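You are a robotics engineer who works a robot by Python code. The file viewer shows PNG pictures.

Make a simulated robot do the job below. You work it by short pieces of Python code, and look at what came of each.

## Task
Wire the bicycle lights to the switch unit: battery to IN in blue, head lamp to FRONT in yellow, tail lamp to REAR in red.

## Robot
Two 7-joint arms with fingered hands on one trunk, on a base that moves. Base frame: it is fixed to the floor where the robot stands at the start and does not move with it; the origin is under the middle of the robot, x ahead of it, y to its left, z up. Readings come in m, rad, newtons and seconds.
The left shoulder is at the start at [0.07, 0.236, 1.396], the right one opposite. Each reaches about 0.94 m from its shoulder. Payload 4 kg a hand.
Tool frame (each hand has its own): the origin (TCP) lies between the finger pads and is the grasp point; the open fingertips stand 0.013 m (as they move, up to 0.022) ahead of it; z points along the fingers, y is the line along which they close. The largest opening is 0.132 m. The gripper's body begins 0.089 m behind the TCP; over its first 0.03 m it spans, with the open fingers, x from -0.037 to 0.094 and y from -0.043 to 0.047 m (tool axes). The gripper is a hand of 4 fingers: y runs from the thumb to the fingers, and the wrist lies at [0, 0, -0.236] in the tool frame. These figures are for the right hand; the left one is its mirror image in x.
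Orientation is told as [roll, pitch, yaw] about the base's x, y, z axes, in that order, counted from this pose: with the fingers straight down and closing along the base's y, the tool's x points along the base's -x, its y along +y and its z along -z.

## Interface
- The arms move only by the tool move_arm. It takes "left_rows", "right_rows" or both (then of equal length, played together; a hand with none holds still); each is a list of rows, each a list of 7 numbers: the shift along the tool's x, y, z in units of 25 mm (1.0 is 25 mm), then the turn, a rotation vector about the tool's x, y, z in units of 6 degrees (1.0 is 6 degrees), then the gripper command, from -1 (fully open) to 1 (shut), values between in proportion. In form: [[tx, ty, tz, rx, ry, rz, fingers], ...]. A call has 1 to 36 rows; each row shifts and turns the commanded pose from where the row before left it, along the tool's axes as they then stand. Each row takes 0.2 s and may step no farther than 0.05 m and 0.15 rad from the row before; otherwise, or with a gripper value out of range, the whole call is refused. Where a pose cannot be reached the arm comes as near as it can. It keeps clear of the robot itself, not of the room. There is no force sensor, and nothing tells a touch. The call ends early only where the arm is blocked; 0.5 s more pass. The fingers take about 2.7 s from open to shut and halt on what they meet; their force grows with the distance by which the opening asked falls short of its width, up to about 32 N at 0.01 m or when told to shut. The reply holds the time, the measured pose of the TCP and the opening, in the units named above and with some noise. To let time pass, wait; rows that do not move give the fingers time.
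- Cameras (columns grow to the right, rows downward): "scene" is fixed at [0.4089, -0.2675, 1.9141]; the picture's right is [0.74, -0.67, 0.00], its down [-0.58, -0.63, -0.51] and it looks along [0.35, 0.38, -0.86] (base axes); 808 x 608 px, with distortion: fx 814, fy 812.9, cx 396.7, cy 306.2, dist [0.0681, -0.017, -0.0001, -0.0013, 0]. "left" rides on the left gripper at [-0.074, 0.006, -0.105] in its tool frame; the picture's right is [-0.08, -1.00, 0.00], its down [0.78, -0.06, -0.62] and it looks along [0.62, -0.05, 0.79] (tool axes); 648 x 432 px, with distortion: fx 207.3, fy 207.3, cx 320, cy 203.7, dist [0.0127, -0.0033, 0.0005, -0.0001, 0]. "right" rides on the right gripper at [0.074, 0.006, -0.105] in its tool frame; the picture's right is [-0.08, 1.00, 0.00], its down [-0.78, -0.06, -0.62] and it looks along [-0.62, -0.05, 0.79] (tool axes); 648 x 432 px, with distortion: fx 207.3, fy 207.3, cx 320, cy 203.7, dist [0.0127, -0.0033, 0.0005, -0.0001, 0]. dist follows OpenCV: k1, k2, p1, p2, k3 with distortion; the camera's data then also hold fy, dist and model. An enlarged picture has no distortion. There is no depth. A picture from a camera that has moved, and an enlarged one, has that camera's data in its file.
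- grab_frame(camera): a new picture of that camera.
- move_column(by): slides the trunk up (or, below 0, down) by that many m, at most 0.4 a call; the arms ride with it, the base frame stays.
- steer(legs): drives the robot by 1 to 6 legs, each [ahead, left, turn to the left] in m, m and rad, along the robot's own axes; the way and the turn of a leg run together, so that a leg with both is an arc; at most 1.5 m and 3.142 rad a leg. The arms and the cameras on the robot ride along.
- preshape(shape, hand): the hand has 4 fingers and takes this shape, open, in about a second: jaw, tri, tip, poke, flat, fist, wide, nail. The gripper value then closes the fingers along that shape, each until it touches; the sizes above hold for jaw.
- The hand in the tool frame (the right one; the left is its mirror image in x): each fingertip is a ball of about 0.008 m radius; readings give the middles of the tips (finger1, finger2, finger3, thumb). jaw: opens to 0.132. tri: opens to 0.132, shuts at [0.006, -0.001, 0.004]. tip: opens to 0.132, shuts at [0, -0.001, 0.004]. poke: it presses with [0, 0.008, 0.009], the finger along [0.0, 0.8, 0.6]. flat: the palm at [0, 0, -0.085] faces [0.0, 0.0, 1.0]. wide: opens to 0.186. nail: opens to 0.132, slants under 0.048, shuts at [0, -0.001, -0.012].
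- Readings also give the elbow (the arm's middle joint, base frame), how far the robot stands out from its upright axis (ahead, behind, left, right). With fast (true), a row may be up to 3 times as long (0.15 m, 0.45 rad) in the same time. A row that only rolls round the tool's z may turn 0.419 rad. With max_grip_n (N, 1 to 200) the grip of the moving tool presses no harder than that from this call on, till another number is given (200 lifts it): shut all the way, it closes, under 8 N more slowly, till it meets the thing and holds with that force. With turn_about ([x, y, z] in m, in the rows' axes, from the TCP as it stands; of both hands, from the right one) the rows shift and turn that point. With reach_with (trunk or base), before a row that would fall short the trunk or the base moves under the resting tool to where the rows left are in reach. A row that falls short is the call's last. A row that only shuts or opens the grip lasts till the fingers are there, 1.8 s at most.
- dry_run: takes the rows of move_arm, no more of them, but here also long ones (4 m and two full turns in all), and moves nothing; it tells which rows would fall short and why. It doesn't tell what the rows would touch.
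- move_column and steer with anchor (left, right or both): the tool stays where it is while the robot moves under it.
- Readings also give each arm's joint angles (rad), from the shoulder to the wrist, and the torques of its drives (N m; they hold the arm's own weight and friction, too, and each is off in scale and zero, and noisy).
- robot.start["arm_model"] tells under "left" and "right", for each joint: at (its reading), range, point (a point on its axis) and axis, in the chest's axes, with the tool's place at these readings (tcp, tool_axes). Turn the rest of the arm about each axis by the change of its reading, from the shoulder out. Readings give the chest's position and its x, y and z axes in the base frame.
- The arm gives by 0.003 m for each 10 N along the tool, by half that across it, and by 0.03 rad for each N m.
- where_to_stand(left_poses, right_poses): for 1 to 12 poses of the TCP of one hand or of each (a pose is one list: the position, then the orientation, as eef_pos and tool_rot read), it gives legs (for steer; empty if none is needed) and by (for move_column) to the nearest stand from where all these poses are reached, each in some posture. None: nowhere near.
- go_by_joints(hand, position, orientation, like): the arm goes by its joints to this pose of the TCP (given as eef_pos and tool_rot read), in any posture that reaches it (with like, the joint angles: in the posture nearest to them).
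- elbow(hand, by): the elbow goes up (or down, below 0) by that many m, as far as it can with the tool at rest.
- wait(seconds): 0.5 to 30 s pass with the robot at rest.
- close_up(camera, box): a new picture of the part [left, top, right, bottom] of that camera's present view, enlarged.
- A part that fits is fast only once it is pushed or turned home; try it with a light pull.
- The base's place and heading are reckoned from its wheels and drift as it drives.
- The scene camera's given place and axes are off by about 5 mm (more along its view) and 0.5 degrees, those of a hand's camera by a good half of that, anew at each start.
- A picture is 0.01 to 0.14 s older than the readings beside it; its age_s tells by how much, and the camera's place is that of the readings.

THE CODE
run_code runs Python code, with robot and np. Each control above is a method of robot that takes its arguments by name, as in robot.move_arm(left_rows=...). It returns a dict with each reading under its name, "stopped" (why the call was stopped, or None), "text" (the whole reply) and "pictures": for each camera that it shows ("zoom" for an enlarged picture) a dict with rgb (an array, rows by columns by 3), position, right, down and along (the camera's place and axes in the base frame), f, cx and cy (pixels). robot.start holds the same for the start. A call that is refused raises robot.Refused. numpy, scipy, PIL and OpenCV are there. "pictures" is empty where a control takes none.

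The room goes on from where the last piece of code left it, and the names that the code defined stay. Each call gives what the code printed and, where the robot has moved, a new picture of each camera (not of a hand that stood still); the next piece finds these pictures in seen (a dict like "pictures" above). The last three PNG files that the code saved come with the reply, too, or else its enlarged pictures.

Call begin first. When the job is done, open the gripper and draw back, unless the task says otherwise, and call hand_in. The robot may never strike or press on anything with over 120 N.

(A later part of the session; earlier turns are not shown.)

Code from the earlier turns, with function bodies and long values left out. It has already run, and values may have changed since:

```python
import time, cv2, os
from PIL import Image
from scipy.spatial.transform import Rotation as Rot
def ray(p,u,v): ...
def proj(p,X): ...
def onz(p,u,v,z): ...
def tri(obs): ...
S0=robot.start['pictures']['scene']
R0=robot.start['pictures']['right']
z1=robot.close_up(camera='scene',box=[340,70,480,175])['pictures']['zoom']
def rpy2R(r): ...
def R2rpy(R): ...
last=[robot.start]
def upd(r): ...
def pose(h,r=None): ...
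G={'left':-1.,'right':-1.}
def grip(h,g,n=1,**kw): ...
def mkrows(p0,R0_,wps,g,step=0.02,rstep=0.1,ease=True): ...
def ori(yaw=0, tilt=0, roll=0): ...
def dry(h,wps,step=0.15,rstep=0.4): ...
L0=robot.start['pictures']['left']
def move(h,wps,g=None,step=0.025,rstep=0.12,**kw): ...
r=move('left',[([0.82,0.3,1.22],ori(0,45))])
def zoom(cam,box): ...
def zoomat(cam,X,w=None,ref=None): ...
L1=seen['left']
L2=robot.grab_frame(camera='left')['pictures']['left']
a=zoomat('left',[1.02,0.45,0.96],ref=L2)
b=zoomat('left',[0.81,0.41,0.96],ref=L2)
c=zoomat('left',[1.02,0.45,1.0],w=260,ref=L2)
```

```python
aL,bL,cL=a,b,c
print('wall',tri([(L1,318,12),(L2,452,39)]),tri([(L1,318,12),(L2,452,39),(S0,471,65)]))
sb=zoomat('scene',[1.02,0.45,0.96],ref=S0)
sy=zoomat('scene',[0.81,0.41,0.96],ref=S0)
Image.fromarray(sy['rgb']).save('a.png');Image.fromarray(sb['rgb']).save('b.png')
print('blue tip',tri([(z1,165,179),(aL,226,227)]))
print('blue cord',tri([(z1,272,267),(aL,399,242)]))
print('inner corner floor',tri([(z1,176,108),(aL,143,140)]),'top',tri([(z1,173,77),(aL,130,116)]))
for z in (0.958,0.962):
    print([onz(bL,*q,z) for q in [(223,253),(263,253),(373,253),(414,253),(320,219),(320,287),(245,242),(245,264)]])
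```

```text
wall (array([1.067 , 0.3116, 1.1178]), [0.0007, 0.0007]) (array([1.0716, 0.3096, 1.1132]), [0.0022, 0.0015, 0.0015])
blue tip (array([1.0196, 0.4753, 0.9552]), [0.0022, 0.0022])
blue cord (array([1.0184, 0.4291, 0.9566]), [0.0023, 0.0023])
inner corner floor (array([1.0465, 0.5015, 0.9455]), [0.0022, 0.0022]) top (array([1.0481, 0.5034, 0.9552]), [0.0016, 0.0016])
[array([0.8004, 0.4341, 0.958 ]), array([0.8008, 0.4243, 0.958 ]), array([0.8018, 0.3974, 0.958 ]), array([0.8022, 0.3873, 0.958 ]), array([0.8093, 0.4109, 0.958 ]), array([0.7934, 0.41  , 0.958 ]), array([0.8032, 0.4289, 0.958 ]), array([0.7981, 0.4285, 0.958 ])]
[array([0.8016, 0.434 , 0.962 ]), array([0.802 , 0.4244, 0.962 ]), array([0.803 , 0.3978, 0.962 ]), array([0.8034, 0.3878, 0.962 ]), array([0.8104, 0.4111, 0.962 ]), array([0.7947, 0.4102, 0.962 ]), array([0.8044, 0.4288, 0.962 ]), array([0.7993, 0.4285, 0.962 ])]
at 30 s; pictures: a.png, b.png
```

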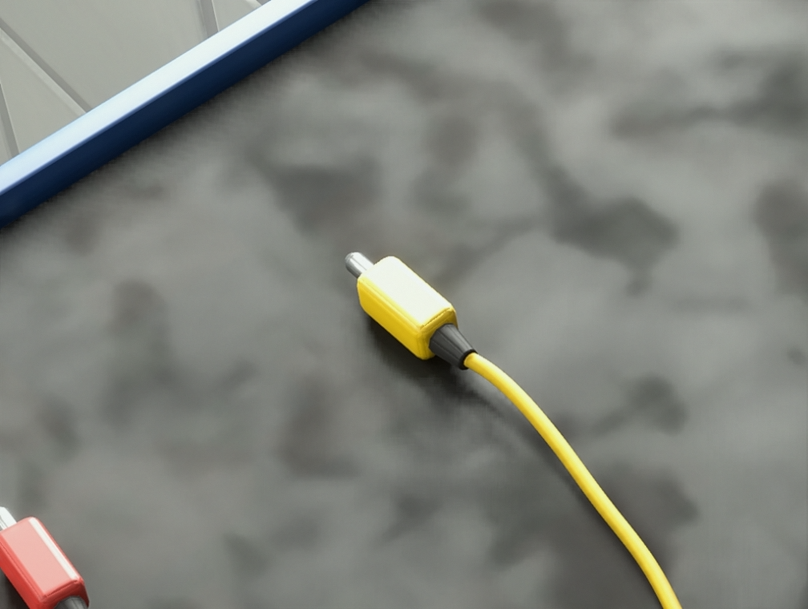

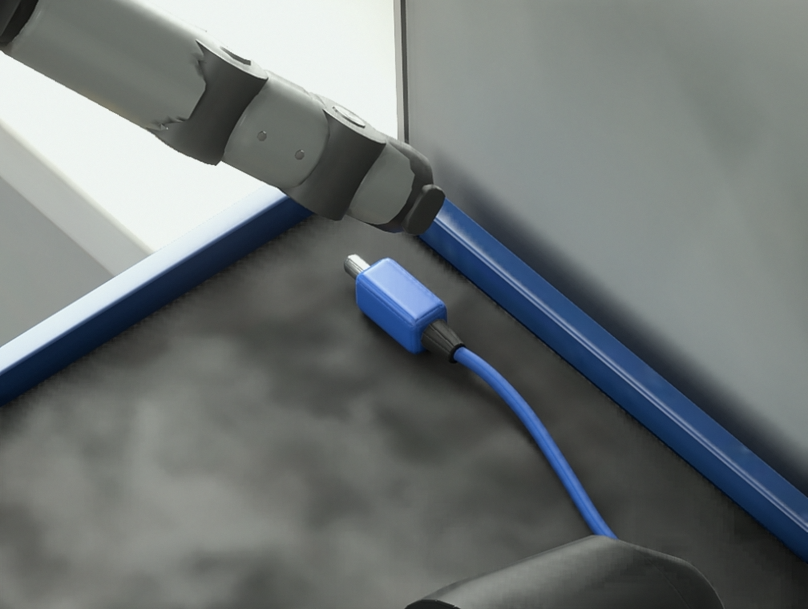

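```python
def totool(h,p,u,v,xpl,r=None):
    P,R=pose(h,r); o,d=ray(p,u,v); o=R.T@(o-P); d=R.T@d
    return o+d*(xpl-o[0])/d[0]
def gapcmd(gap): return float(np.clip(1-2*gap/0.131,-1,1))
move('left',[([0.80,0.36,1.20],ori(60,10))])
upd(robot.preshape(shape='jaw',hand='left'));G['left']=-1
r=grip('left',gapcmd(0.030));print(r['left_fingertips'],r['left_finger_gap'])
r=move('left',[([0.80,0.36,1.20],ori(90,0,-10))]);print(r['left_joint angles'])
Lj=robot.grab_frame(camera='left')['pictures']['left']
P,R=pose('left')
zoomat('scene',P+[0,0,0.07],w=300,ref=S0)
zoom('left',[100,100,550,400]);
```

```text
left at [0.8013 0.3603 1.2034] err mm [1.3 0.3 3.4] deg [-0.5 -0.1  0.3] gap 0.1312
[[-0.0231, 0.022, 0.0048], [-0.0003, 0.0234, 0.0055], [0.0233, 0.022, 0.0043], [0.0009, -0.0247, 0.0037]] 0.0299
left at [0.7993 0.361  1.2   ] err mm [-0.7  1.   0. ] deg [0.3 0.4 0.1] gap 0.0298
[-0.913, 2.389, 0.836, 1.513, -1.208, 0.367, -0.873]
at 38 s; pictures: scene, left, 057_zoom.png, 058_zoom.png
```

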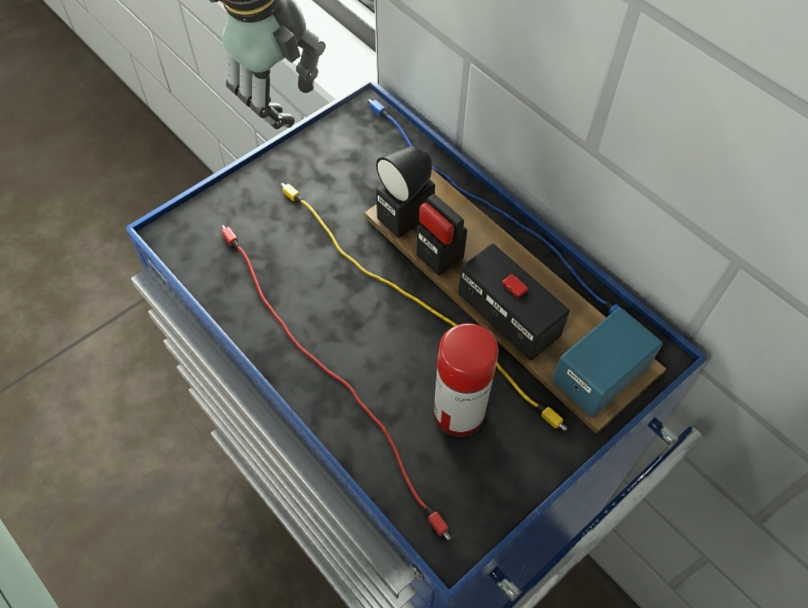

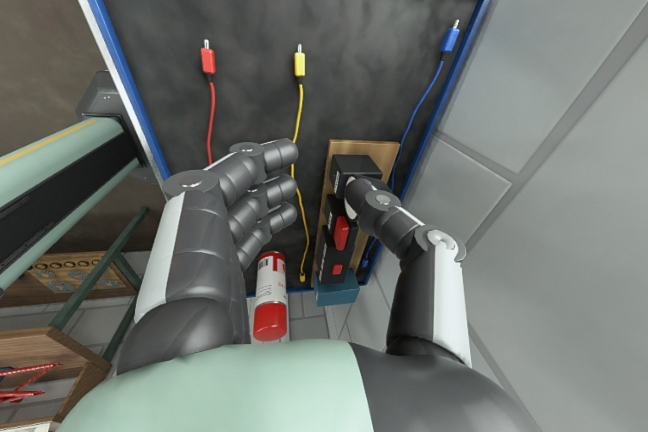

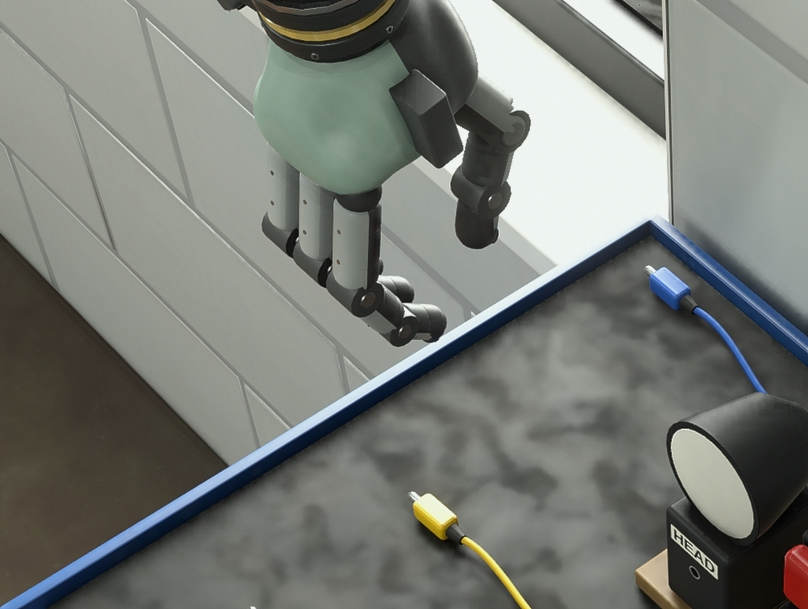

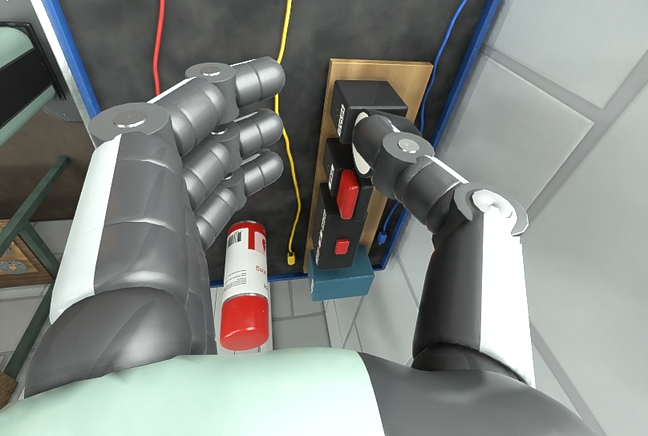

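```python
for n,uv,x in [('thumb knuckle c',(440,240),-0.011),('thumb knuckle out',(466,252),-0.011),('thumb base out',(471,365),-0.004),('thumb base in',(390,335),-0.004),('thumb dip',(381,199),-0.009),('thumb tip c',(364,193),0),
   ('f1 pip',(188,184),-0.033),('f1 pip out',(163,190),-0.033),('f1 dip',(246,150),-0.032),('f1 tip',(285,152),-0.023),('f2 tip',(284,189),0),('f3 tip',(284,214),0.023),('f1 base out',(135,305),-0.028)]:
    print(n,totool('left',Lj,*uv,x))
print(proj(Lj,[P+R@np.array(t) for t in r['left_fingertips']]))
zs=zoomat('scene',P+[0,0,0.07],w=300,ref=S0)
pts=[P+R@np.array(t) for t in r['left_fingertips']]
print(proj(zs,pts))
for uv in [(432,118),(445,165),(410,75)]:
    for x in (0.04,0.05,0.06): print(uv,totool('left',zs,*uv,x))
```

```text
thumb knuckle c [-0.011  -0.0514 -0.0432]
thumb knuckle out [-0.011  -0.0597 -0.0492]
thumb base out [-0.004  -0.0437 -0.0858]
thumb base in [-0.004  -0.0216 -0.0787]
thumb dip [-0.009  -0.033  -0.0126]
thumb tip c [ 0.     -0.0284  0.0054]
f1 pip [-0.033   0.0483 -0.0444]
f1 pip out [-0.033   0.0541 -0.0488]
f1 dip [-0.032   0.0379 -0.012 ]
f1 tip [-0.023   0.0225  0.0086]
f2 tip [0.     0.0231 0.0041]
f3 tip [0.023  0.0241 0.0063]
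f1 base out [-0.028   0.0418 -0.0832]
[[284.9931 154.7109]
 [283.8655 187.3463]
 [286.6067 216.3737]
 [358.9429 194.0489]]
[[356.7964 259.2545]
 [386.0559 289.7006]
 [420.6633 315.1535]
 [467.1503 222.9782]]
(432, 118) [ 0.04   -0.0066 -0.1089]
(432, 118) [ 0.05   -0.0019 -0.1202]
(432, 118) [ 0.06    0.0027 -0.1316]
(445, 165) [ 0.04   -0.0053 -0.0826]
(445, 165) [ 0.05   -0.0006 -0.0944]
(445, 165) [ 0.06    0.004  -0.1062]
(410, 75) [ 0.04   -0.0037 -0.1351]
(410, 75) [ 0.05    0.0009 -0.146 ]
(410, 75) [ 0.06    0.0055 -0.1569]
at 38 s; pictures: 060_zoom.png
```

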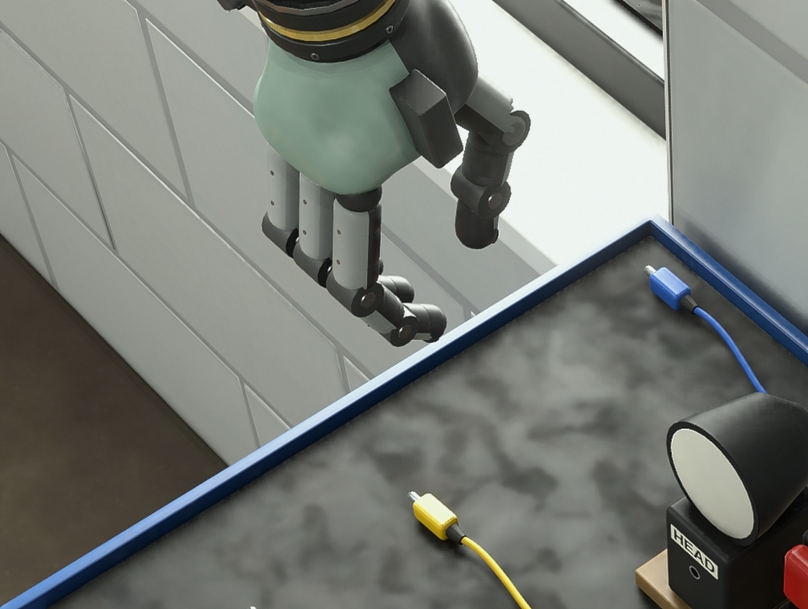

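```python
print(dry('left',[([0.97,0.45,1.10],ori(90,0,-15)),([1.016,0.45,1.02],ori(90,0,-15)),([1.016,0.45,0.96],ori(90,0,-15))],step=0.05))
print(last[0]['text'])
```

```text
left hand would fall short: row 3, 4, 5, 6, 7, 8, 9 (row 3: joint 1, 2 at its end (1 is at the shoulder); short by 0.011 m and 0.0 rad; no clear posture reaches the last pose from here; it does with the base 0.1 m ahead and 0.0 to the left and the trunk moved by -0.15; with reach_with the robot looks for a place from which the rows are in reach)
left fingertips at the last pose, as now bent (base frame): [[0.998, 0.472, 0.949], [0.997, 0.449, 0.949], [0.998, 0.426, 0.949], [1.043, 0.449, 0.962]]
clock: 38.5
left_eef_pos: [0.7993, 0.361, 1.2]
left_tool_rot: [-0.168, -0.005, 1.573]
left_finger_gap: 0.0298
left_shape: jaw
left_fingertips: [[-0.0231, 0.022, 0.0048], [-0.0003, 0.0234, 0.0055], [0.0233, 0.022, 0.0043], [0.0001, -0.0249, 0.004]]
left_joint angles: [-0.913, 2.389, 0.836, 1.513, -1.208, 0.367, -0.873]
left_joint torques: [18.81, 5.15, 6.39, -2.71, 0.23, -0.08, -0.11]
left_elbow: [0.471, 0.4573, 1.5429]
right_eef_pos: [0.5074, -0.3263, 1.2556]
right_tool_rot: [0.001, 0.003, 0.002]
right_finger_gap: 0.0125
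right_shape: tip
right_fingertips: [[0.0229, 0.1015, -0.0113], [0.0001, 0.0146, 0.0053], [-0.0225, 0.1017, -0.0125], [0.0004, -0.0155, 0.0045]]
right_joint angles: [2.969, 1.107, -2.484, 2.454, -1.464, 0.632, 1.114]
right_joint torques: [8.61, -9.5, 6.31, -3.74, 0.14, 0.12, 0.06]
right_elbow: [0.3012, -0.5364, 1.5614]
left joints allow a turn about the tool's z of: [2.269, -3.84]
trunk travel left (down, up): [-0.875, 0.065]
robot x, y, heading: [0.1787, 0.0018, -0.0]
stands out: [0.682, 0.288, 0.54, 0.615]
chest position: [0.1802, 0.0005, 1.3957]
chest axes: [[1.0, -0.0001, -0.0027], [0.0001, 1.0, -0.0001], [0.0027, 0.0001, 1.0]]
at 38 s; pictures: scene
```

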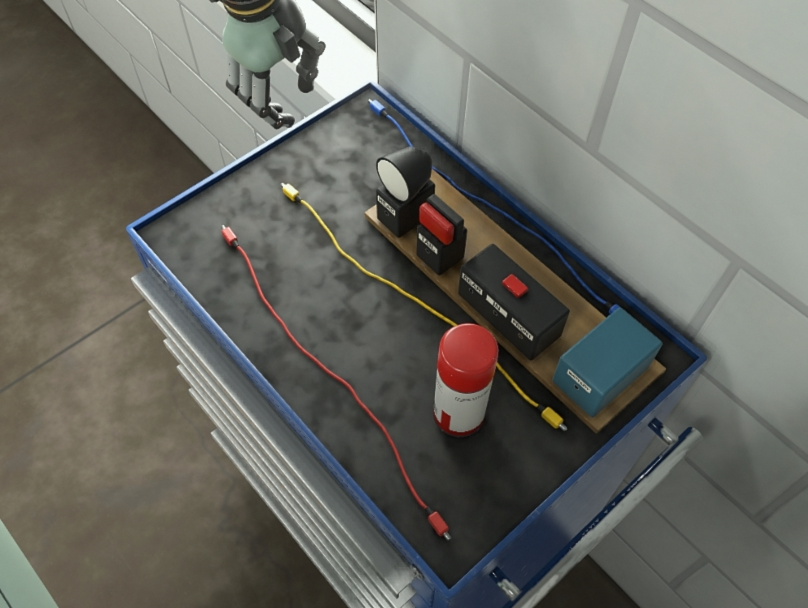

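```python
from scipy.optimize import least_squares
AM=robot.start['arm_model']
def rodr(a,t):
    K=np.array([[0,-a[2],a[1]],[a[2],0,-a[0]],[-a[1],a[0],0]]);return np.eye(3)+np.sin(t)*K+(1-np.cos(t))*K@K
for h in AM:
    AM[h]['axn']=[np.array(a)/np.linalg.norm(a) for a in AM[h]['axis']]
def fk(h,q,full=False):
    m=AM[h];R=np.eye(3);t=np.zeros(3);pts=[];axs=[]
    for i in range(7):
        c=np.array(m['point'][i]);pts.append(R@c+t);axs.append(R@m['axn'][i])
        Ri=rodr(m['axn'][i],q[i]-m['at'][i]); t=t+R@(c-Ri@c); R=R@Ri
    p=R@np.array(m['tcp'])+t; Rt=R@np.array(m['tool_axes']).T
    return (p,Rt,np.array(pts),np.array(axs)) if full else (p,Rt)
def chest(r=None):
    r=r or last[0]; return np.array(r['chest position']),np.array(r['chest axes']).T
for h in ('left','right'):
    c,C=chest();p,R=fk(h,last[0][h+'_joint angles']);print(c+C@p,R2rpy(C@R),last[0][h+'_eef_pos'],last[0][h+'_tool_rot'])
def ik(h,P,R,c,yaw=0,q0=None,n=12,seed=0):
    C=Rot.from_euler('z',yaw).as_matrix();P=C.T@(np.array(P)-c);R=C.T@R
    rg=np.array(AM[h]['range']);mid=rg.mean(1);half=(rg[:,1]-rg[:,0])/2;rs=np.random.RandomState(seed);out=[]
    def f(q):
        p,Rt=fk(h,q);return np.r_[(p-P)*10,Rot.from_matrix(Rt@R.T).as_rotvec()*3,0.03*((q-mid)/half)**3]
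    def J(q):
        p,Rt,pts,axs=fk(h,q,True);return np.vstack([10*np.cross(axs,p-pts).T,3*axs.T,np.diag(0.09*((q-mid)/half)**2/half)])
    for i in range(n if q0 is None else 1):
        q=mid+half*rs.uniform(-.9,.9,7) if q0 is None else np.clip(q0,rg[:,0]+1e-3,rg[:,1]-1e-3)
        s=least_squares(f,q,J,bounds=(rg[:,0],rg[:,1]),max_nfev=60)
        if np.linalg.norm(s.fun[:6])<0.02:
            mg=np.min(np.minimum(s.x-rg[:,0],rg[:,1]-s.x))
            if not any(np.linalg.norm(s.x-o[1])<0.3 for o in out): out.append((round(mg,2),s.x.round(2),(c+C@fk(h,s.x,True)[2][3]).round(2)))
    return sorted(out,key=lambda o:-o[0])
c=np.array([0.24,0.15,1.2])
for n,P,R in [('blue',[1.016,0.45,0.96],ori(90,0,-15)),('bat',[0.845,-0.096,1.0],ori(0,48,6)),('head',[0.845,0.26,1.0],ori(0,48,6)),('yelL',[0.8,0.41,0.96],ori(90,45,6)),('yelR',[0.83,-0.096,0.96],ori(-90,45,6)),('redR',[0.63,-0.096,0.96],ori(-90,45,6)),('stage',[0.75,0.1,0.96],ori(0,45,6)),('can',[0.747,-0.01,1.08],ori(0,0))]:
    print(n)
    for o in ik('left',P,R,c): print('   ',*o)
```

```text
[0.7953 0.3609 1.2022] [-0.1697 -0.005   1.5718] [0.7993, 0.361, 1.2] [-0.168, -0.005, 1.573]
[ 0.5035 -0.3267  1.2567] [ 0.0012 -0.0006 -0.    ] [0.5074, -0.3263, 1.2556] [0.001, 0.003, 0.002]
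blue
    0.31 [ 1.81  0.27 -2.2   0.6  -1.15  0.5  -1.12] [0.64 0.45 1.26]
    0.31 [ 1.81 -0.06  2.2   0.6   1.16  0.49  0.92] [0.65 0.39 1.26]
    0.3 [ 1.2   0.04 -0.12  0.71  1.02 -1.71  2.17] [0.64 0.4  1.1 ]
    0.3 [ 1.26  0.17  0.17  0.59 -1.17 -1.63 -2.21] [0.64 0.45 1.13]
    0.19 [ 1.35 -0.04  0.09  0.45  1.28 -1.47  1.86] [0.65 0.38 1.16]
    0.19 [ 1.34  0.22 -0.01  0.44 -1.28 -1.46 -2.06] [0.64 0.46 1.16]
bat
    0.0 [ 1.04 -0.4  -1.17  1.21  0.1  -1.72  2.6 ] [0.58 0.22 1.06]
head
    0.29 [ 2.14  0.33 -2.15  2.09 -1.17 -0.53 -1.48] [0.6  0.47 1.37]
    0.2 [ 0.7   0.42 -0.87  2.14  0.5  -1.81  1.93] [0.53 0.5  0.96]
yelL
yelR
    0.4 [ 1.36  0.   -1.26  1.14 -1.03  0.    2.54] [0.65 0.36 1.14]
    0.05 [ 1.91 -0.07 -2.26  1.3  -0.09  0.39 -2.95] [0.64 0.34 1.3 ]
redR
    0.13 [ 1.92  0.06 -1.98  1.95 -0.36 -0.15 -2.87] [0.64 0.38 1.31]
    0.0 [ 1.16  0.09 -1.21  1.88 -1.17 -0.42  3.  ] [0.63 0.39 1.07]
    0.0 [ 0.41 -0.4  -0.94  1.85  1.41 -1.99 -0.24] [0.45 0.23 0.92]
stage
    0.0 [ 0.83  0.15 -1.23  2.06  0.16 -2.01  2.58] [0.57 0.41 0.97]
can
    0.02 [ 2.36 -0.38 -2.18  1.13 -0.98  1.03 -1.54] [0.54 0.23 1.41]
at 38 s; pictures: none, as the robot has not moved
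```

```python
print([onz(R0,*uv,0.0) for uv in [(208,172),(190,125),(150,35)]], 'bucket',onz(R0,270,128,0.0))
import itertools
t0=time.time()
tests=[([0.845,-0.096,1.0],ori(0,45,6)),([0.845,0.26,1.0],ori(0,45,6)),([0.76,0.05,0.96],ori(0,45,6)),([0.747,-0.01,1.08],ori(0,0))]
res=[]
for bx,by,bz in itertools.product((0.08,0.16,0.23),(-0.3,-0.2,-0.1,0.0),(1.25,1.35,1.44)):
    ms=[]
    for P,R in tests:
        o=ik('left',P,R,np.array([bx,by,bz]),q0=np.array([1.8,0.3,-1.9,1.6,-1.0,-0.3,-1.6]))
        ms.append(o[0][0] if o else -1)
    res.append((min(ms),bx,by,bz,ms))
for x in sorted(res,key=lambda x:-x[0])[:14]: print(x)
print(time.time()-t0)
```

```text
[array([ 1.0331, -1.0289,  0.    ]), array([ 0.6846, -1.0027,  0.    ]), array([ 0.2274, -0.9965,  0.    ])] bucket [ 0.7429 -0.4843  0.    ]
(np.float64(0.35), 0.23, 0.0, 1.44, [np.float64(0.36), np.float64(0.35), np.float64(0.51), np.float64(0.38)])
(np.float64(0.3), 0.16, -0.1, 1.25, [np.float64(0.3), np.float64(0.36), np.float64(0.3), np.float64(0.32)])
(np.float64(0.27), 0.08, -0.1, 1.44, [np.float64(0.41), np.float64(0.27), np.float64(0.55), np.float64(0.31)])
(np.float64(0.27), 0.16, 0.0, 1.44, [np.float64(0.27), np.float64(0.38), np.float64(0.64), np.float64(0.35)])
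(np.float64(0.26), 0.16, 0.0, 1.35, [np.float64(0.31), np.float64(0.47), np.float64(0.26), np.float64(0.36)])
(np.float64(0.24), 0.08, -0.1, 1.35, [np.float64(0.47), np.float64(0.28), np.float64(0.65), np.float64(0.24)])
(np.float64(0.24), 0.16, -0.1, 1.35, [np.float64(0.34), np.float64(0.24), np.float64(0.45), np.float64(0.35)])
(np.float64(0.22), 0.16, 0.0, 1.25, [np.float64(0.22), np.float64(0.47), np.float64(0.28), np.float64(0.33)])
(np.float64(0.22), 0.23, -0.1, 1.25, [np.float64(0.28), np.float64(0.43), np.float64(0.22), np.float64(0.35)])
(np.float64(0.21), 0.23, -0.1, 1.35, [np.float64(0.25), np.float64(0.21), np.float64(0.23), np.float64(0.37)])
(np.float64(0.2), 0.16, -0.1, 1.44, [np.float64(0.54), np.float64(0.2), np.float64(0.53), np.float64(0.36)])
(np.float64(0.19), 0.08, -0.2, 1.44, [np.float64(0.57), np.float64(0.19), np.float64(0.38), np.float64(0.32)])
(np.float64(0.18), 0.08, -0.3, 1.44, [np.float64(0.47), np.float64(0.18), np.float64(0.2), np.float64(0.29)])
(np.float64(0.17), 0.23, 0.0, 1.25, [np.float64(0.17), np.float64(0.36), np.float64(0.24), np.float64(0.38)])
3.232468366622925
at 38 s; pictures: none, as the robot has not moved
```

```python
wp=[([0.6,0.62,1.3],ori(90,0,-10))]
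t=dry('left',wp);print(t)
if 'every row' in t:
    r=move('left',wp);print(r['left_joint angles'])
    c,C=chest()
    o=ik('left',wp[0][0],wp[0][1],c,n=25)
    for x in o: print(*x)
```

```text
every row is in reach
left fingertips at the last pose, as now bent (base frame): [[0.58, 0.644, 1.289], [0.579, 0.621, 1.289], [0.58, 0.598, 1.289], [0.626, 0.621, 1.299]]
left at [0.6007 0.6223 1.2968] err mm [ 0.7  2.3 -3.2] deg [-0.1 -0.1  0. ] gap 0.0298
[0.056, 2.229, -0.213, 1.576, -1.203, 0.653, -1.473]
0.44 [ 2.51  0.21  1.89  1.6   1.03  0.73 -0.32] [0.45 0.34 1.66]
0.26 [ 0.02  2.31 -0.28  1.6  -1.07  0.71 -1.4 ] [0.27 0.5  1.63]
at 42 s; pictures: scene, left
```

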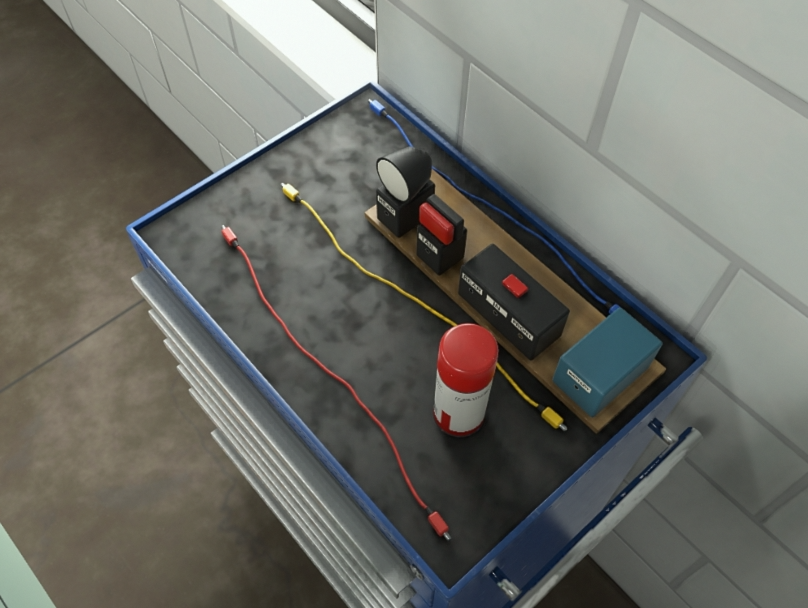

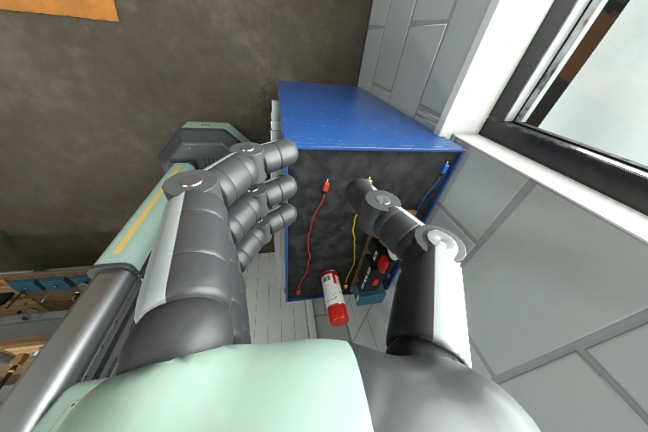

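```python
c,C=chest()
P=[0.74,0.42,1.25];R=ori(90,0,-15)
o=ik('left',P,R,c,q0=np.array([2.2,0.5,-2.2,1.4,-1.1,0.4,-1.0]));print(o)
try:
    r=upd(robot.go_by_joints(hand='left',position=P,orientation=[float(x) for x in R2rpy(R)],like=[float(x) for x in o[0][1]]))
    print(r['text'])
except robot.Refused as e: print('refused',e)
```

```text
[(np.float64(0.1), array([ 2.39,  1.04, -2.23,  1.7 , -1.37,  0.25, -0.97]), array([0.39, 0.52, 1.53]))]
clock: 47.4
left_eef_pos: [0.7405, 0.4206, 1.2501]
left_tool_rot: [-0.263, 0.001, 1.573]
left_finger_gap: 0.0298
left_shape: jaw
left_fingertips: [[-0.0223, 0.023, 0.0051], [-0.0003, 0.0234, 0.0055], [0.0232, 0.022, 0.0045], [0.0001, -0.0249, 0.004]]
left_joint angles: [2.426, 1.045, -2.26, 1.724, -1.365, 0.255, -0.963]
left_joint torques: [15.45, -9.36, 7.78, -1.22, 0.41, -0.13, -0.16]
left_elbow: [0.3897, 0.5226, 1.531]
right_eef_pos: [0.508, -0.3266, 1.2549]
right_tool_rot: [0.001, 0.003, 0.002]
right_finger_gap: 0.0125
right_shape: tip
right_fingertips: [[0.0229, 0.1015, -0.0113], [0.0001, 0.0146, 0.0053], [-0.0225, 0.1017, -0.0125], [0.0004, -0.0155, 0.0045]]
right_joint angles: [2.965, 1.107, -2.485, 2.454, -1.463, 0.627, 1.115]
right_joint torques: [9.42, -8.55, 6.87, -3.85, 0.0, 0.24, 0.01]
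right_elbow: [0.3029, -0.5384, 1.5615]
trunk travel left (down, up): [-0.875, 0.065]
robot x, y, heading: [0.1787, 0.0017, -0.0]
stands out: [0.618, 0.288, 0.605, 0.615]
chest position: [0.18, 0.0002, 1.3973]
chest axes: [[1.0, 0.0, -0.0025], [0.0, 1.0, -0.0001], [0.0025, 0.0001, 1.0]]
at 47 s; pictures: scene, left
```

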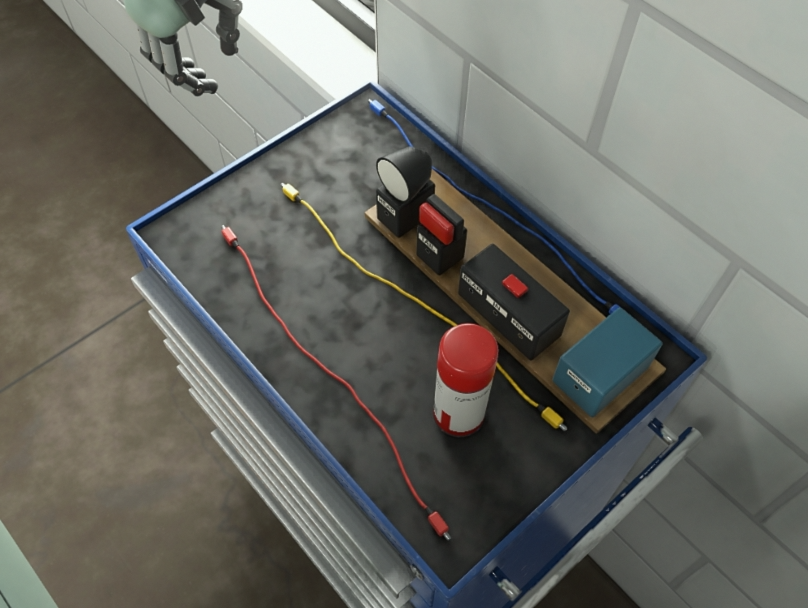

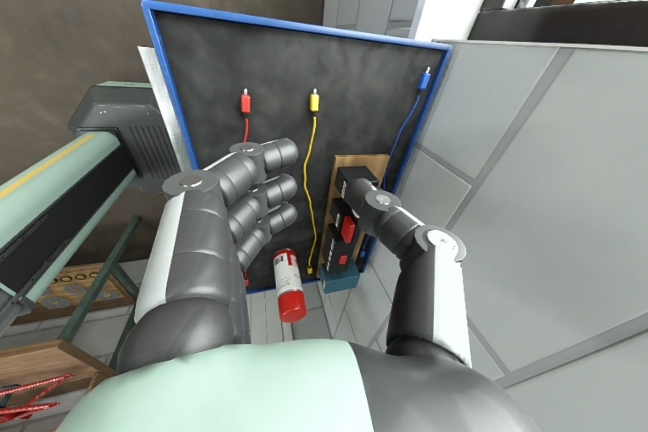

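```python
r=upd(robot.steer(legs=[[0.05,0.15,0]]))
r=upd(robot.move_column(by=-0.17));print(r['text'])
print(dry('left',[([0.96,0.45,1.06],ori(90,0,-15)),([1.016,0.45,1.02],ori(90,0,-15)),([1.016,0.45,0.96],ori(90,0,-15))],step=0.05))
```

```text
clock: 52.0
left_eef_pos: [0.79, 0.5697, 1.0806]
left_tool_rot: [-0.263, 0.001, 1.571]
left_finger_gap: 0.0298
left_shape: jaw
left_fingertips: [[-0.0223, 0.023, 0.0051], [-0.0003, 0.0234, 0.0055], [0.0232, 0.022, 0.0045], [0.0001, -0.0249, 0.004]]
left_joint angles: [2.424, 1.045, -2.262, 1.723, -1.361, 0.255, -0.965]
left_joint torques: [14.2, -9.91, 7.46, -1.61, 0.61, -0.18, -0.1]
left_elbow: [0.4407, 0.6728, 1.3617]
right_eef_pos: [0.557, -0.1784, 1.0861]
right_tool_rot: [-0.001, -0.001, -0.002]
right_finger_gap: 0.0125
right_shape: tip
right_fingertips: [[0.0229, 0.1015, -0.0113], [0.0001, 0.0146, 0.0053], [-0.0225, 0.1017, -0.0125], [0.0004, -0.0155, 0.0045]]
right_joint angles: [2.967, 1.105, -2.485, 2.457, -1.457, 0.625, 1.121]
right_joint torques: [8.18, -8.64, 6.6, -3.77, 0.07, 0.13, 0.08]
right_elbow: [0.3501, -0.3911, 1.3932]
trunk travel left (down, up): [-0.706, 0.234]
robot x, y, heading: [0.2268, 0.1475, -0.003]
stands out: [0.618, 0.288, 0.605, 0.615]
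chest position: [0.23, 0.1487, 1.2285]
chest axes: [[1.0, -0.001, -0.0024], [0.001, 1.0, -0.0002], [0.0024, 0.0002, 1.0]]
every row is in reach
left fingertips at the last pose, as now bent (base frame): [[0.995, 0.472, 0.949], [0.995, 0.449, 0.949], [0.995, 0.426, 0.949], [1.042, 0.449, 0.962]]
at 52 s; pictures: scene, right, left
```

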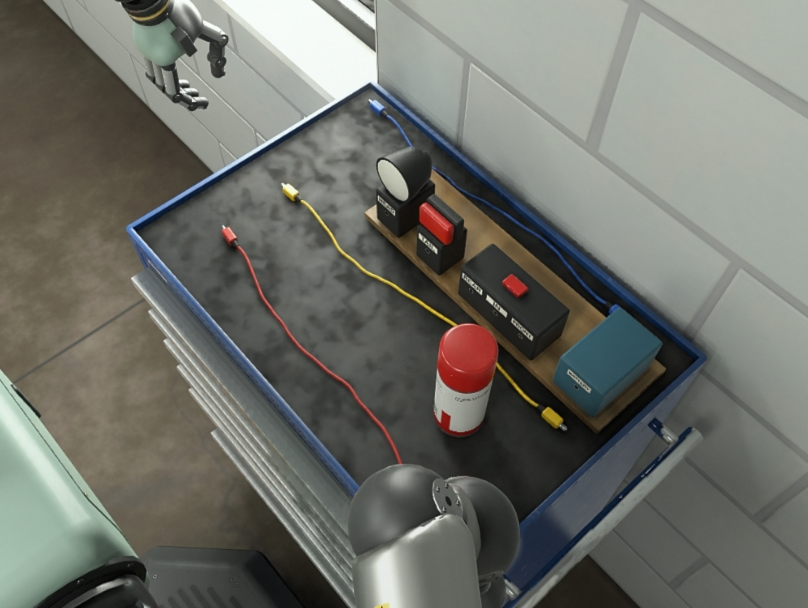

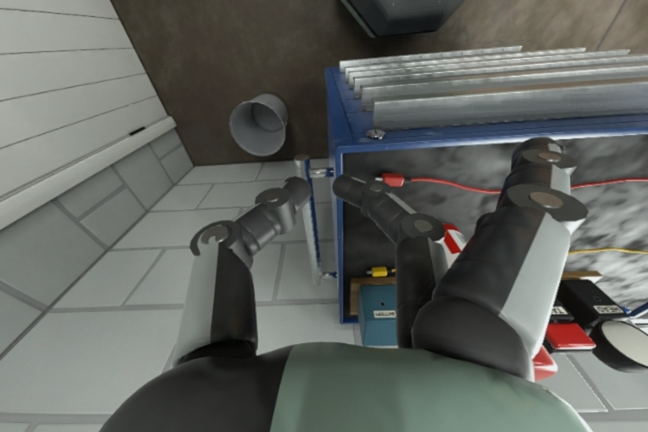

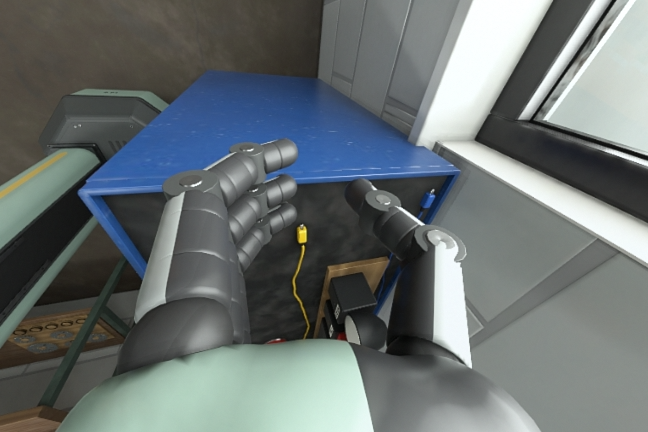

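```python
def smove(h,wps,**kw):
    t=dry(h,wps,step=0.05,rstep=0.2)
    if 'every row is in reach' not in t:
        print('NOT MOVED:',t);raise RuntimeError('reach')
    return move(h,wps,**kw)
V=[]
for P,R in [([0.93,0.50,1.03],ori(90,0,-15)),([0.92,0.42,1.02],ori(60,25,-5)),([0.985,0.41,1.02],ori(90,15,-15))]:
    smove('left',[(P,R)])
    f=robot.grab_frame(camera='left')['pictures']['left']
    V.append((f,zoomat('left',[1.019,0.452,0.955],ref=f,w=130)))
```

```text
left at [0.9295 0.4973 1.0268] err mm [-0.5 -2.7 -3.2] deg [-0.1 -0.1  0. ] gap 0.0298
left at [0.92   0.4204 1.0231] err mm [0.  0.4 3.1] deg [ 0.2  0.1 -0.1] gap 0.0298
left at [0.9866 0.4125 1.0197] err mm [ 1.6  2.5 -0.3] deg [-0.3  0.1 -0.2] gap 0.0298
at 58 s; pictures: scene, left, 075_zoom.png, 079_zoom.png, 083_zoom.png
```

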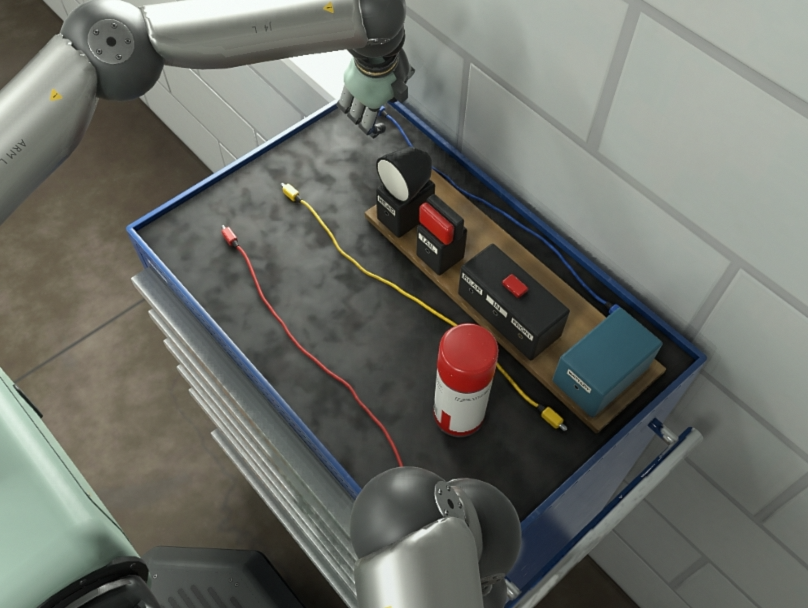

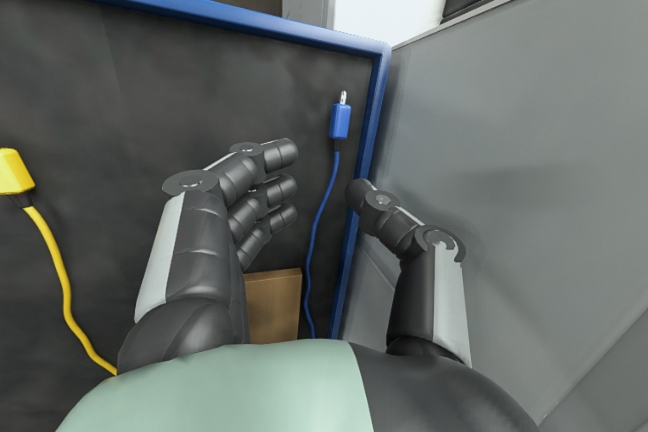

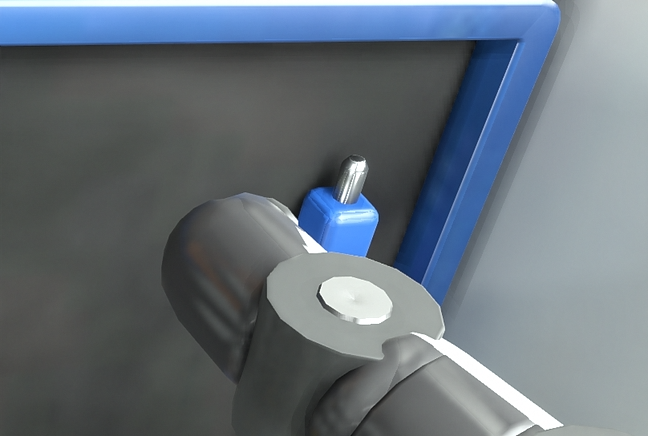

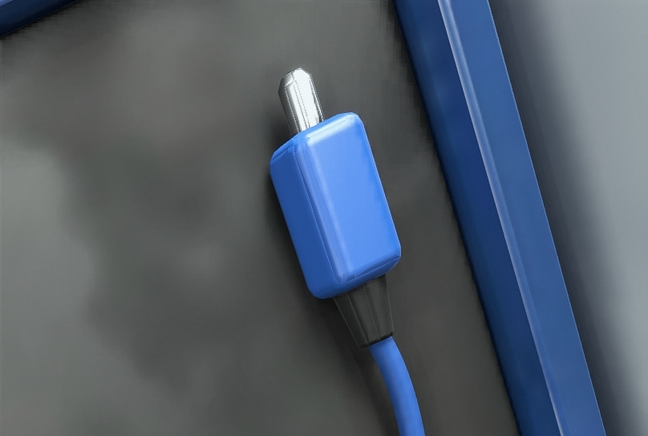

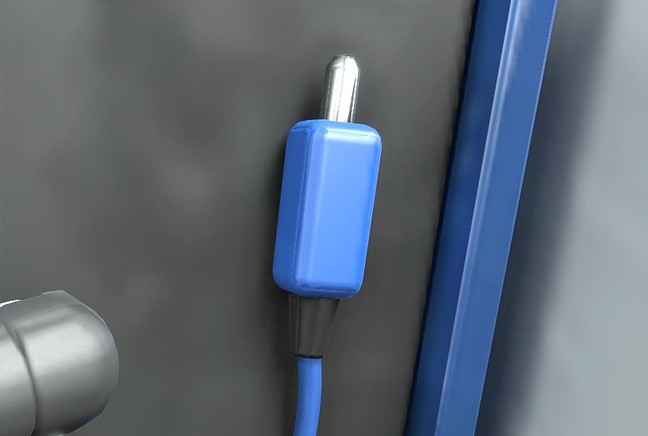

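```python
print('tip',tri([(V[0][1],358,157),(V[1][1],298,70),(V[2][1],345,56)]))
print('cord',tri([(V[1][1],379,340),(V[2][1],311,354)]))
def cmask(rgb,col):
    hsv=cv2.cvtColor(np.ascontiguousarray(rgb),cv2.COLOR_RGB2HSV);H,S,Vv=[hsv[...,i].astype(int) for i in range(3)]
    if col=='blue': return (H>98)&(H<125)&(S>70)&(Vv>90)
    if col=='yellow': return (H>18)&(H<38)&(S>60)&(Vv>110)
    if col=='red': return ((H<9)|(H>170))&(S>70)&(Vv>90)
def blob(z,col,uv,k=31):
    m=cmask(z['rgb'],col).astype(np.uint8)
    m=cv2.morphologyEx(m,cv2.MORPH_CLOSE,np.ones((5,5),np.uint8))
    m=cv2.morphologyEx(m,cv2.MORPH_OPEN,cv2.getStructuringElement(cv2.MORPH_ELLIPSE,(k,k)))
    n,lab,st,ce=cv2.connectedComponentsWithStats(m)
    i=1+np.argmin(np.linalg.norm(ce[1:]-np.array(uv),axis=1));return lab==i,ce[i]
box=[341-65,121-43,341+65,121+43]
def shot():
    z=zoom('left',box);m,ce=blob(z,'blue',(324,218));return ce,m.sum()
print(shot(),last[0]['left_eef_pos'])
for d in [(0.4,0,0),(-0.4,0,0),(0,0.4,0),(0,-0.4,0),(0,0,-0.4),(0,0,0.4),(0,0.04,0),(0,0.04,0),(0,0.04,0),(0,-0.04,0),(0,-0.04,0),(0,-0.04,0)]:
    r=upd(robot.move_arm(left_rows=[[*d,0,0,0,G['left']]]))
    c,C=chest()
    print(d,shot(),r['left_eef_pos'],r['left_tool_rot'],c+C@fk('left',r['left_joint angles'])[0])
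```

```text
tip (array([1.015 , 0.4747, 0.9675]), [0.0011, 0.0013, 0.0007])
cord (array([1.0166, 0.4294, 0.9628]), [0.0007, 0.0007])
(array([316.104 , 224.0152]), np.int64(15042)) [0.9866, 0.4125, 1.0197]
(0.4, 0, 0) (array([327.7893, 153.1365]), np.int64(16801)) [0.9867, 0.401, 1.0157] [-0.269, -0.248, 1.637] [0.9827 0.4028 1.0182]
(-0.4, 0, 0) (array([317.015 , 222.6472]), np.int64(15023)) [0.985, 0.4123, 1.0187] [-0.271, -0.248, 1.637] [0.9821 0.4111 1.0209]
(0, 0.4, 0) (array([377.1748, 226.1426]), np.int64(15278)) [0.9755, 0.4123, 1.0157] [-0.271, -0.248, 1.637] [0.9735 0.4112 1.0188]
(0, -0.4, 0) (array([311.979 , 217.5487]), np.int64(14987)) [0.9856, 0.4112, 1.0193] [-0.269, -0.248, 1.637] [0.9831 0.4106 1.0223]
(0, 0, -0.4) (array([314.5345, 202.2879]), np.int64(13878)) [0.9832, 0.4083, 1.0286] [-0.269, -0.248, 1.637] [0.9796 0.4089 1.0325]
(0, 0, 0.4) (array([317.9782, 222.5746]), np.int64(15015)) [0.9864, 0.4118, 1.0189] [-0.269, -0.248, 1.637] [0.9821 0.4116 1.0237]
(0, 0.04, 0) (array([322.3959, 218.9701]), np.int64(15103)) [0.9864, 0.4118, 1.02] [-0.269, -0.248, 1.637] [0.9815 0.4108 1.0229]
(0, 0.04, 0) (array([330.4906, 221.1724]), np.int64(15193)) [0.9844, 0.4116, 1.018] [-0.269, -0.248, 1.637] [0.9806 0.4118 1.0225]
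(0, 0.04, 0) (array([329.6962, 221.7597]), np.int64(15167)) [0.9845, 0.4117, 1.0182] [-0.271, -0.248, 1.637] [0.9807 0.412  1.0227]
(0, -0.04, 0) (array([329.8332, 221.194 ]), np.int64(15143)) [0.9845, 0.4117, 1.0181] [-0.269, -0.248, 1.637] [0.9808 0.412  1.0227]
(0, -0.04, 0) (array([322.9027, 217.8905]), np.int64(15174)) [0.9844, 0.4107, 1.0185] [-0.269, -0.248, 1.637] [0.9815 0.4103 1.0231]
(0, -0.04, 0) (array([320.1567, 220.3249]), np.int64(15108)) [0.9848, 0.4111, 1.0189] [-0.269, -0.248, 1.637] [0.9819 0.4113 1.0236]
at 64 s; pictures: scene, 105_zoom.png, 107_zoom.png, 109_zoom.png
```

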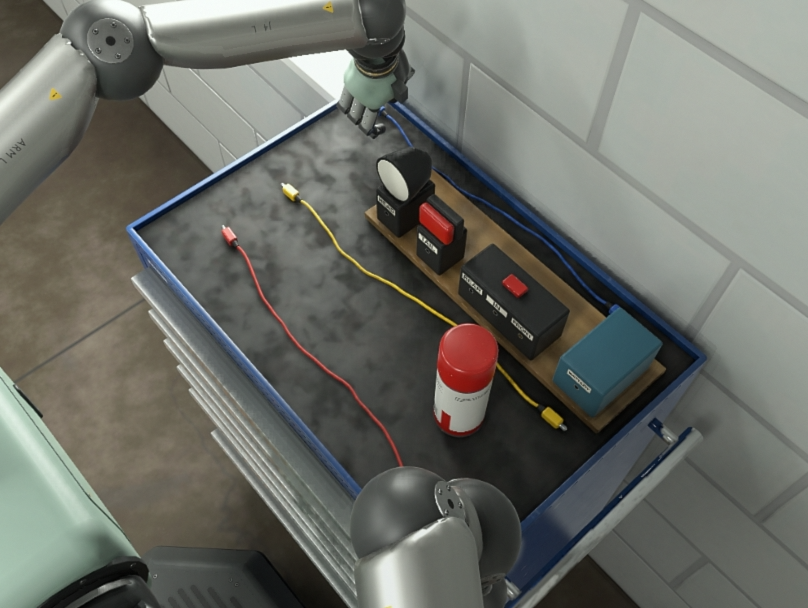

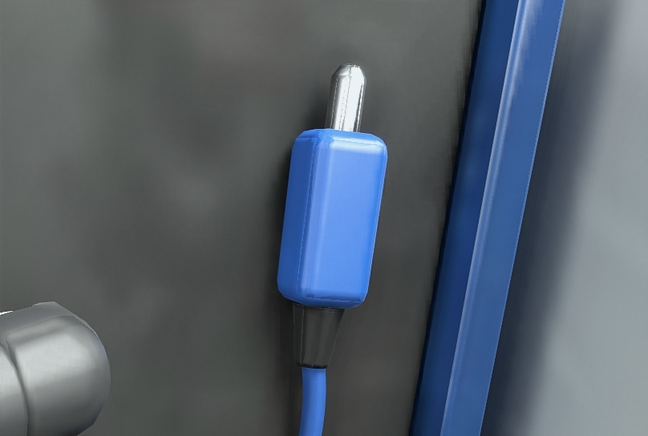

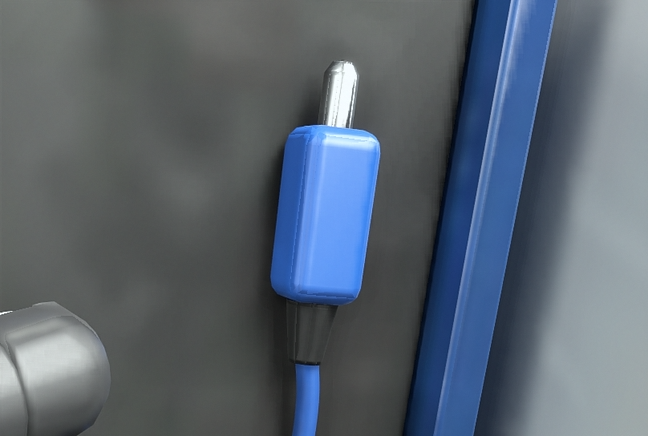

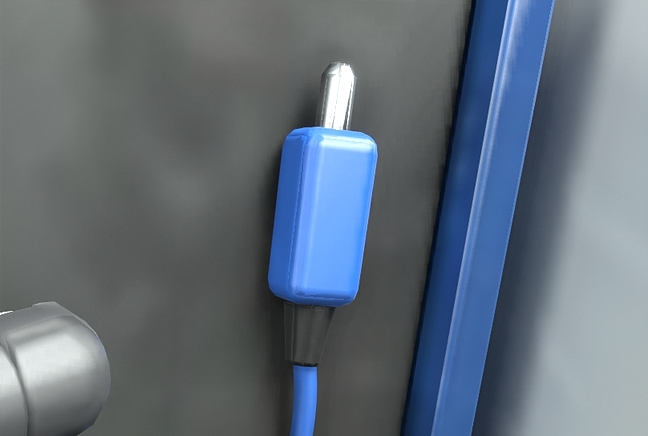

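```python
smove('left',[([0.85,0.44,1.06],ori(90,0,-10))])
grip('left',-1)
CAL=[]
def collect(h,targets):
    f=robot.grab_frame(camera=h)['pictures'][h];P,R=pose(h)
    for name,col,X in targets:
        u,v=proj(f,X)[0]
        if 60<u<590 and 40<v<300:
            z=zoomat(h,X,ref=f,w=130);CAL.append(dict(h=h,name=name,col=col,z=z,P=P,R=R,uv=proj(z,X)[0],full=(u,v)))
TG=[('yL','yellow',[0.803,0.411,0.96]),('rL','red',[0.69,0.405,0.96])]
Y=np.array([0.803,0.411,0.96]);Rd=np.array([0.69,0.405,0.96])
plan=[(Y,ori(90,0,-15),[-0.02,0,0.07]),(Y,ori(70,10,10),[0.0,0,0.08]),(Y,ori(30,30,0),[0.0,0,0.08]),(Y,ori(0,50,0),[0.02,0,0.10]),(Y,ori(-40,40,10),[0.01,0,0.09]),(Y,ori(-70,20,-15),[-0.02,0,0.08]),(Y,ori(-20,0,20),[0.02,0,0.09]),(Y,ori(10,0,-25),[0.02,0,0.09]),(Y,ori(0,-10,0),[0.0,0,0.07]),(Y,ori(20,60,-10),[0.03,0,0.12])]
for X,R,t in plan:
    P=X-R@np.array(t)
    if P[2]<1.025: P=P+[0,0,1.025-P[2]]
    tx=dry('left',[(P,R)],0.05,0.2)
    if 'every row' not in tx: print('skip',tx[:100]);continue
    move('left',[(P,R)]);collect('left',TG)
def sheet(ims,name,cols=4,sc=0.5):
    ims=[cv2.resize(np.ascontiguousarray(i),None,fx=sc,fy=sc,interpolation=cv2.INTER_AREA) for i in ims]
    H=max(i.shape[0] for i in ims);W=max(i.shape[1] for i in ims);rows=-(-len(ims)//cols)
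    out=np.zeros((rows*H,cols*W,3),np.uint8)
    for k,i in enumerate(ims): out[k//cols*H:k//cols*H+i.shape[0],k%cols*W:k%cols*W+i.shape[1]]=i
    Image.fromarray(out).save(name)
def hull(z,col,uv,k=35):
    m=cmask(z['rgb'],col).astype(np.uint8)
    if col=='yellow': m|=(z['rgb'][...,0]>235)&(z['rgb'][...,1]>235)&(z['rgb'][...,2].astype(int)<z['rgb'][...,0].astype(int)-12)
    m=cv2.morphologyEx(m,cv2.MORPH_CLOSE,np.ones((5,5),np.uint8))
    from scipy.ndimage import binary_fill_holes
    m=binary_fill_holes(m).astype(np.uint8)
    n,lab,st,ce=cv2.connectedComponentsWithStats(m)
    mo=cv2.morphologyEx(m,cv2.MORPH_OPEN,cv2.getStructuringElement(cv2.MORPH_ELLIPSE,(k,k)))
    n2,lab2,st2,ce2=cv2.connectedComponentsWithStats(mo)
    if n2<2: return None
    i=1+np.argmin(np.linalg.norm(ce2[1:]-np.array(uv),axis=1))
    mm=(cv2.dilate((lab2==i).astype(np.uint8),np.ones((13,13),np.uint8))&m)
    return cv2.convexHull(np.argwhere(mm)[:,::-1].astype(np.int32))[:,0].astype(float)
ims=[]
for k,c in enumerate(CAL):
    c['hull']=hull(c['z'],c['col'],c['uv']);im=c['z']['rgb'].copy()
    if c['hull'] is not None: cv2.polylines(im,[c['hull'].astype(np.int32)],True,(0,255,0),2)
    cv2.putText(im,str(k),(10,50),0,2,(0,255,255),3);ims.append(im)
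sheet(ims,'a.png')
```

```text
left at [0.8517 0.4395 1.0593] err mm [ 1.7 -0.5 -0.7] deg [ 0.1 -0.3  0.2] gap 0.0298
left at [0.7827 0.3922 1.028 ] err mm [-2.2  1.2  0.4] deg [-0.1  0.3  0.4] gap 0.132
left at [0.8128 0.3922 1.0386] err mm [ 1.7 -1.1  1. ] deg [ 0.  -0.1 -0.1] gap 0.132
left at [0.7675 0.3904 1.0285] err mm [-0.9 -0.6 -0.8] deg [ 0.2 -0.1 -0.1] gap 0.132
skip left hand would fall short: row 4 (row 4: joint 4, 5 at its end (1 is at the shoulder); short by 0.0
left at [0.7557 0.4319 1.0357] err mm [-0.4 -1.3  1.5] deg [-0.3  0.3  0.6] gap 0.132
skip left hand would fall short: row 1, 2, 3, 4 (row 1: joint 3, 7 at its end (1 is at the shoulder); sho
left at [0.8111 0.3766 1.0412] err mm [-0.2  1.4 -3.4] deg [-0.  -0.3 -0.4] gap 0.132
left at [0.8179 0.4511 1.0441] err mm [ 1.8 -0.8  2.5] deg [0.1 0.1 0. ] gap 0.132
left at [0.8132 0.4111 1.0275] err mm [-2.   0.1 -1.4] deg [ 0.1  0.1 -0.2] gap 0.132
skip left hand would fall short: row 6, 7 (row 6: joint 4, 5 at its end (1 is at the shoulder); short by
at 83 s; pictures: scene, left, a.png
```

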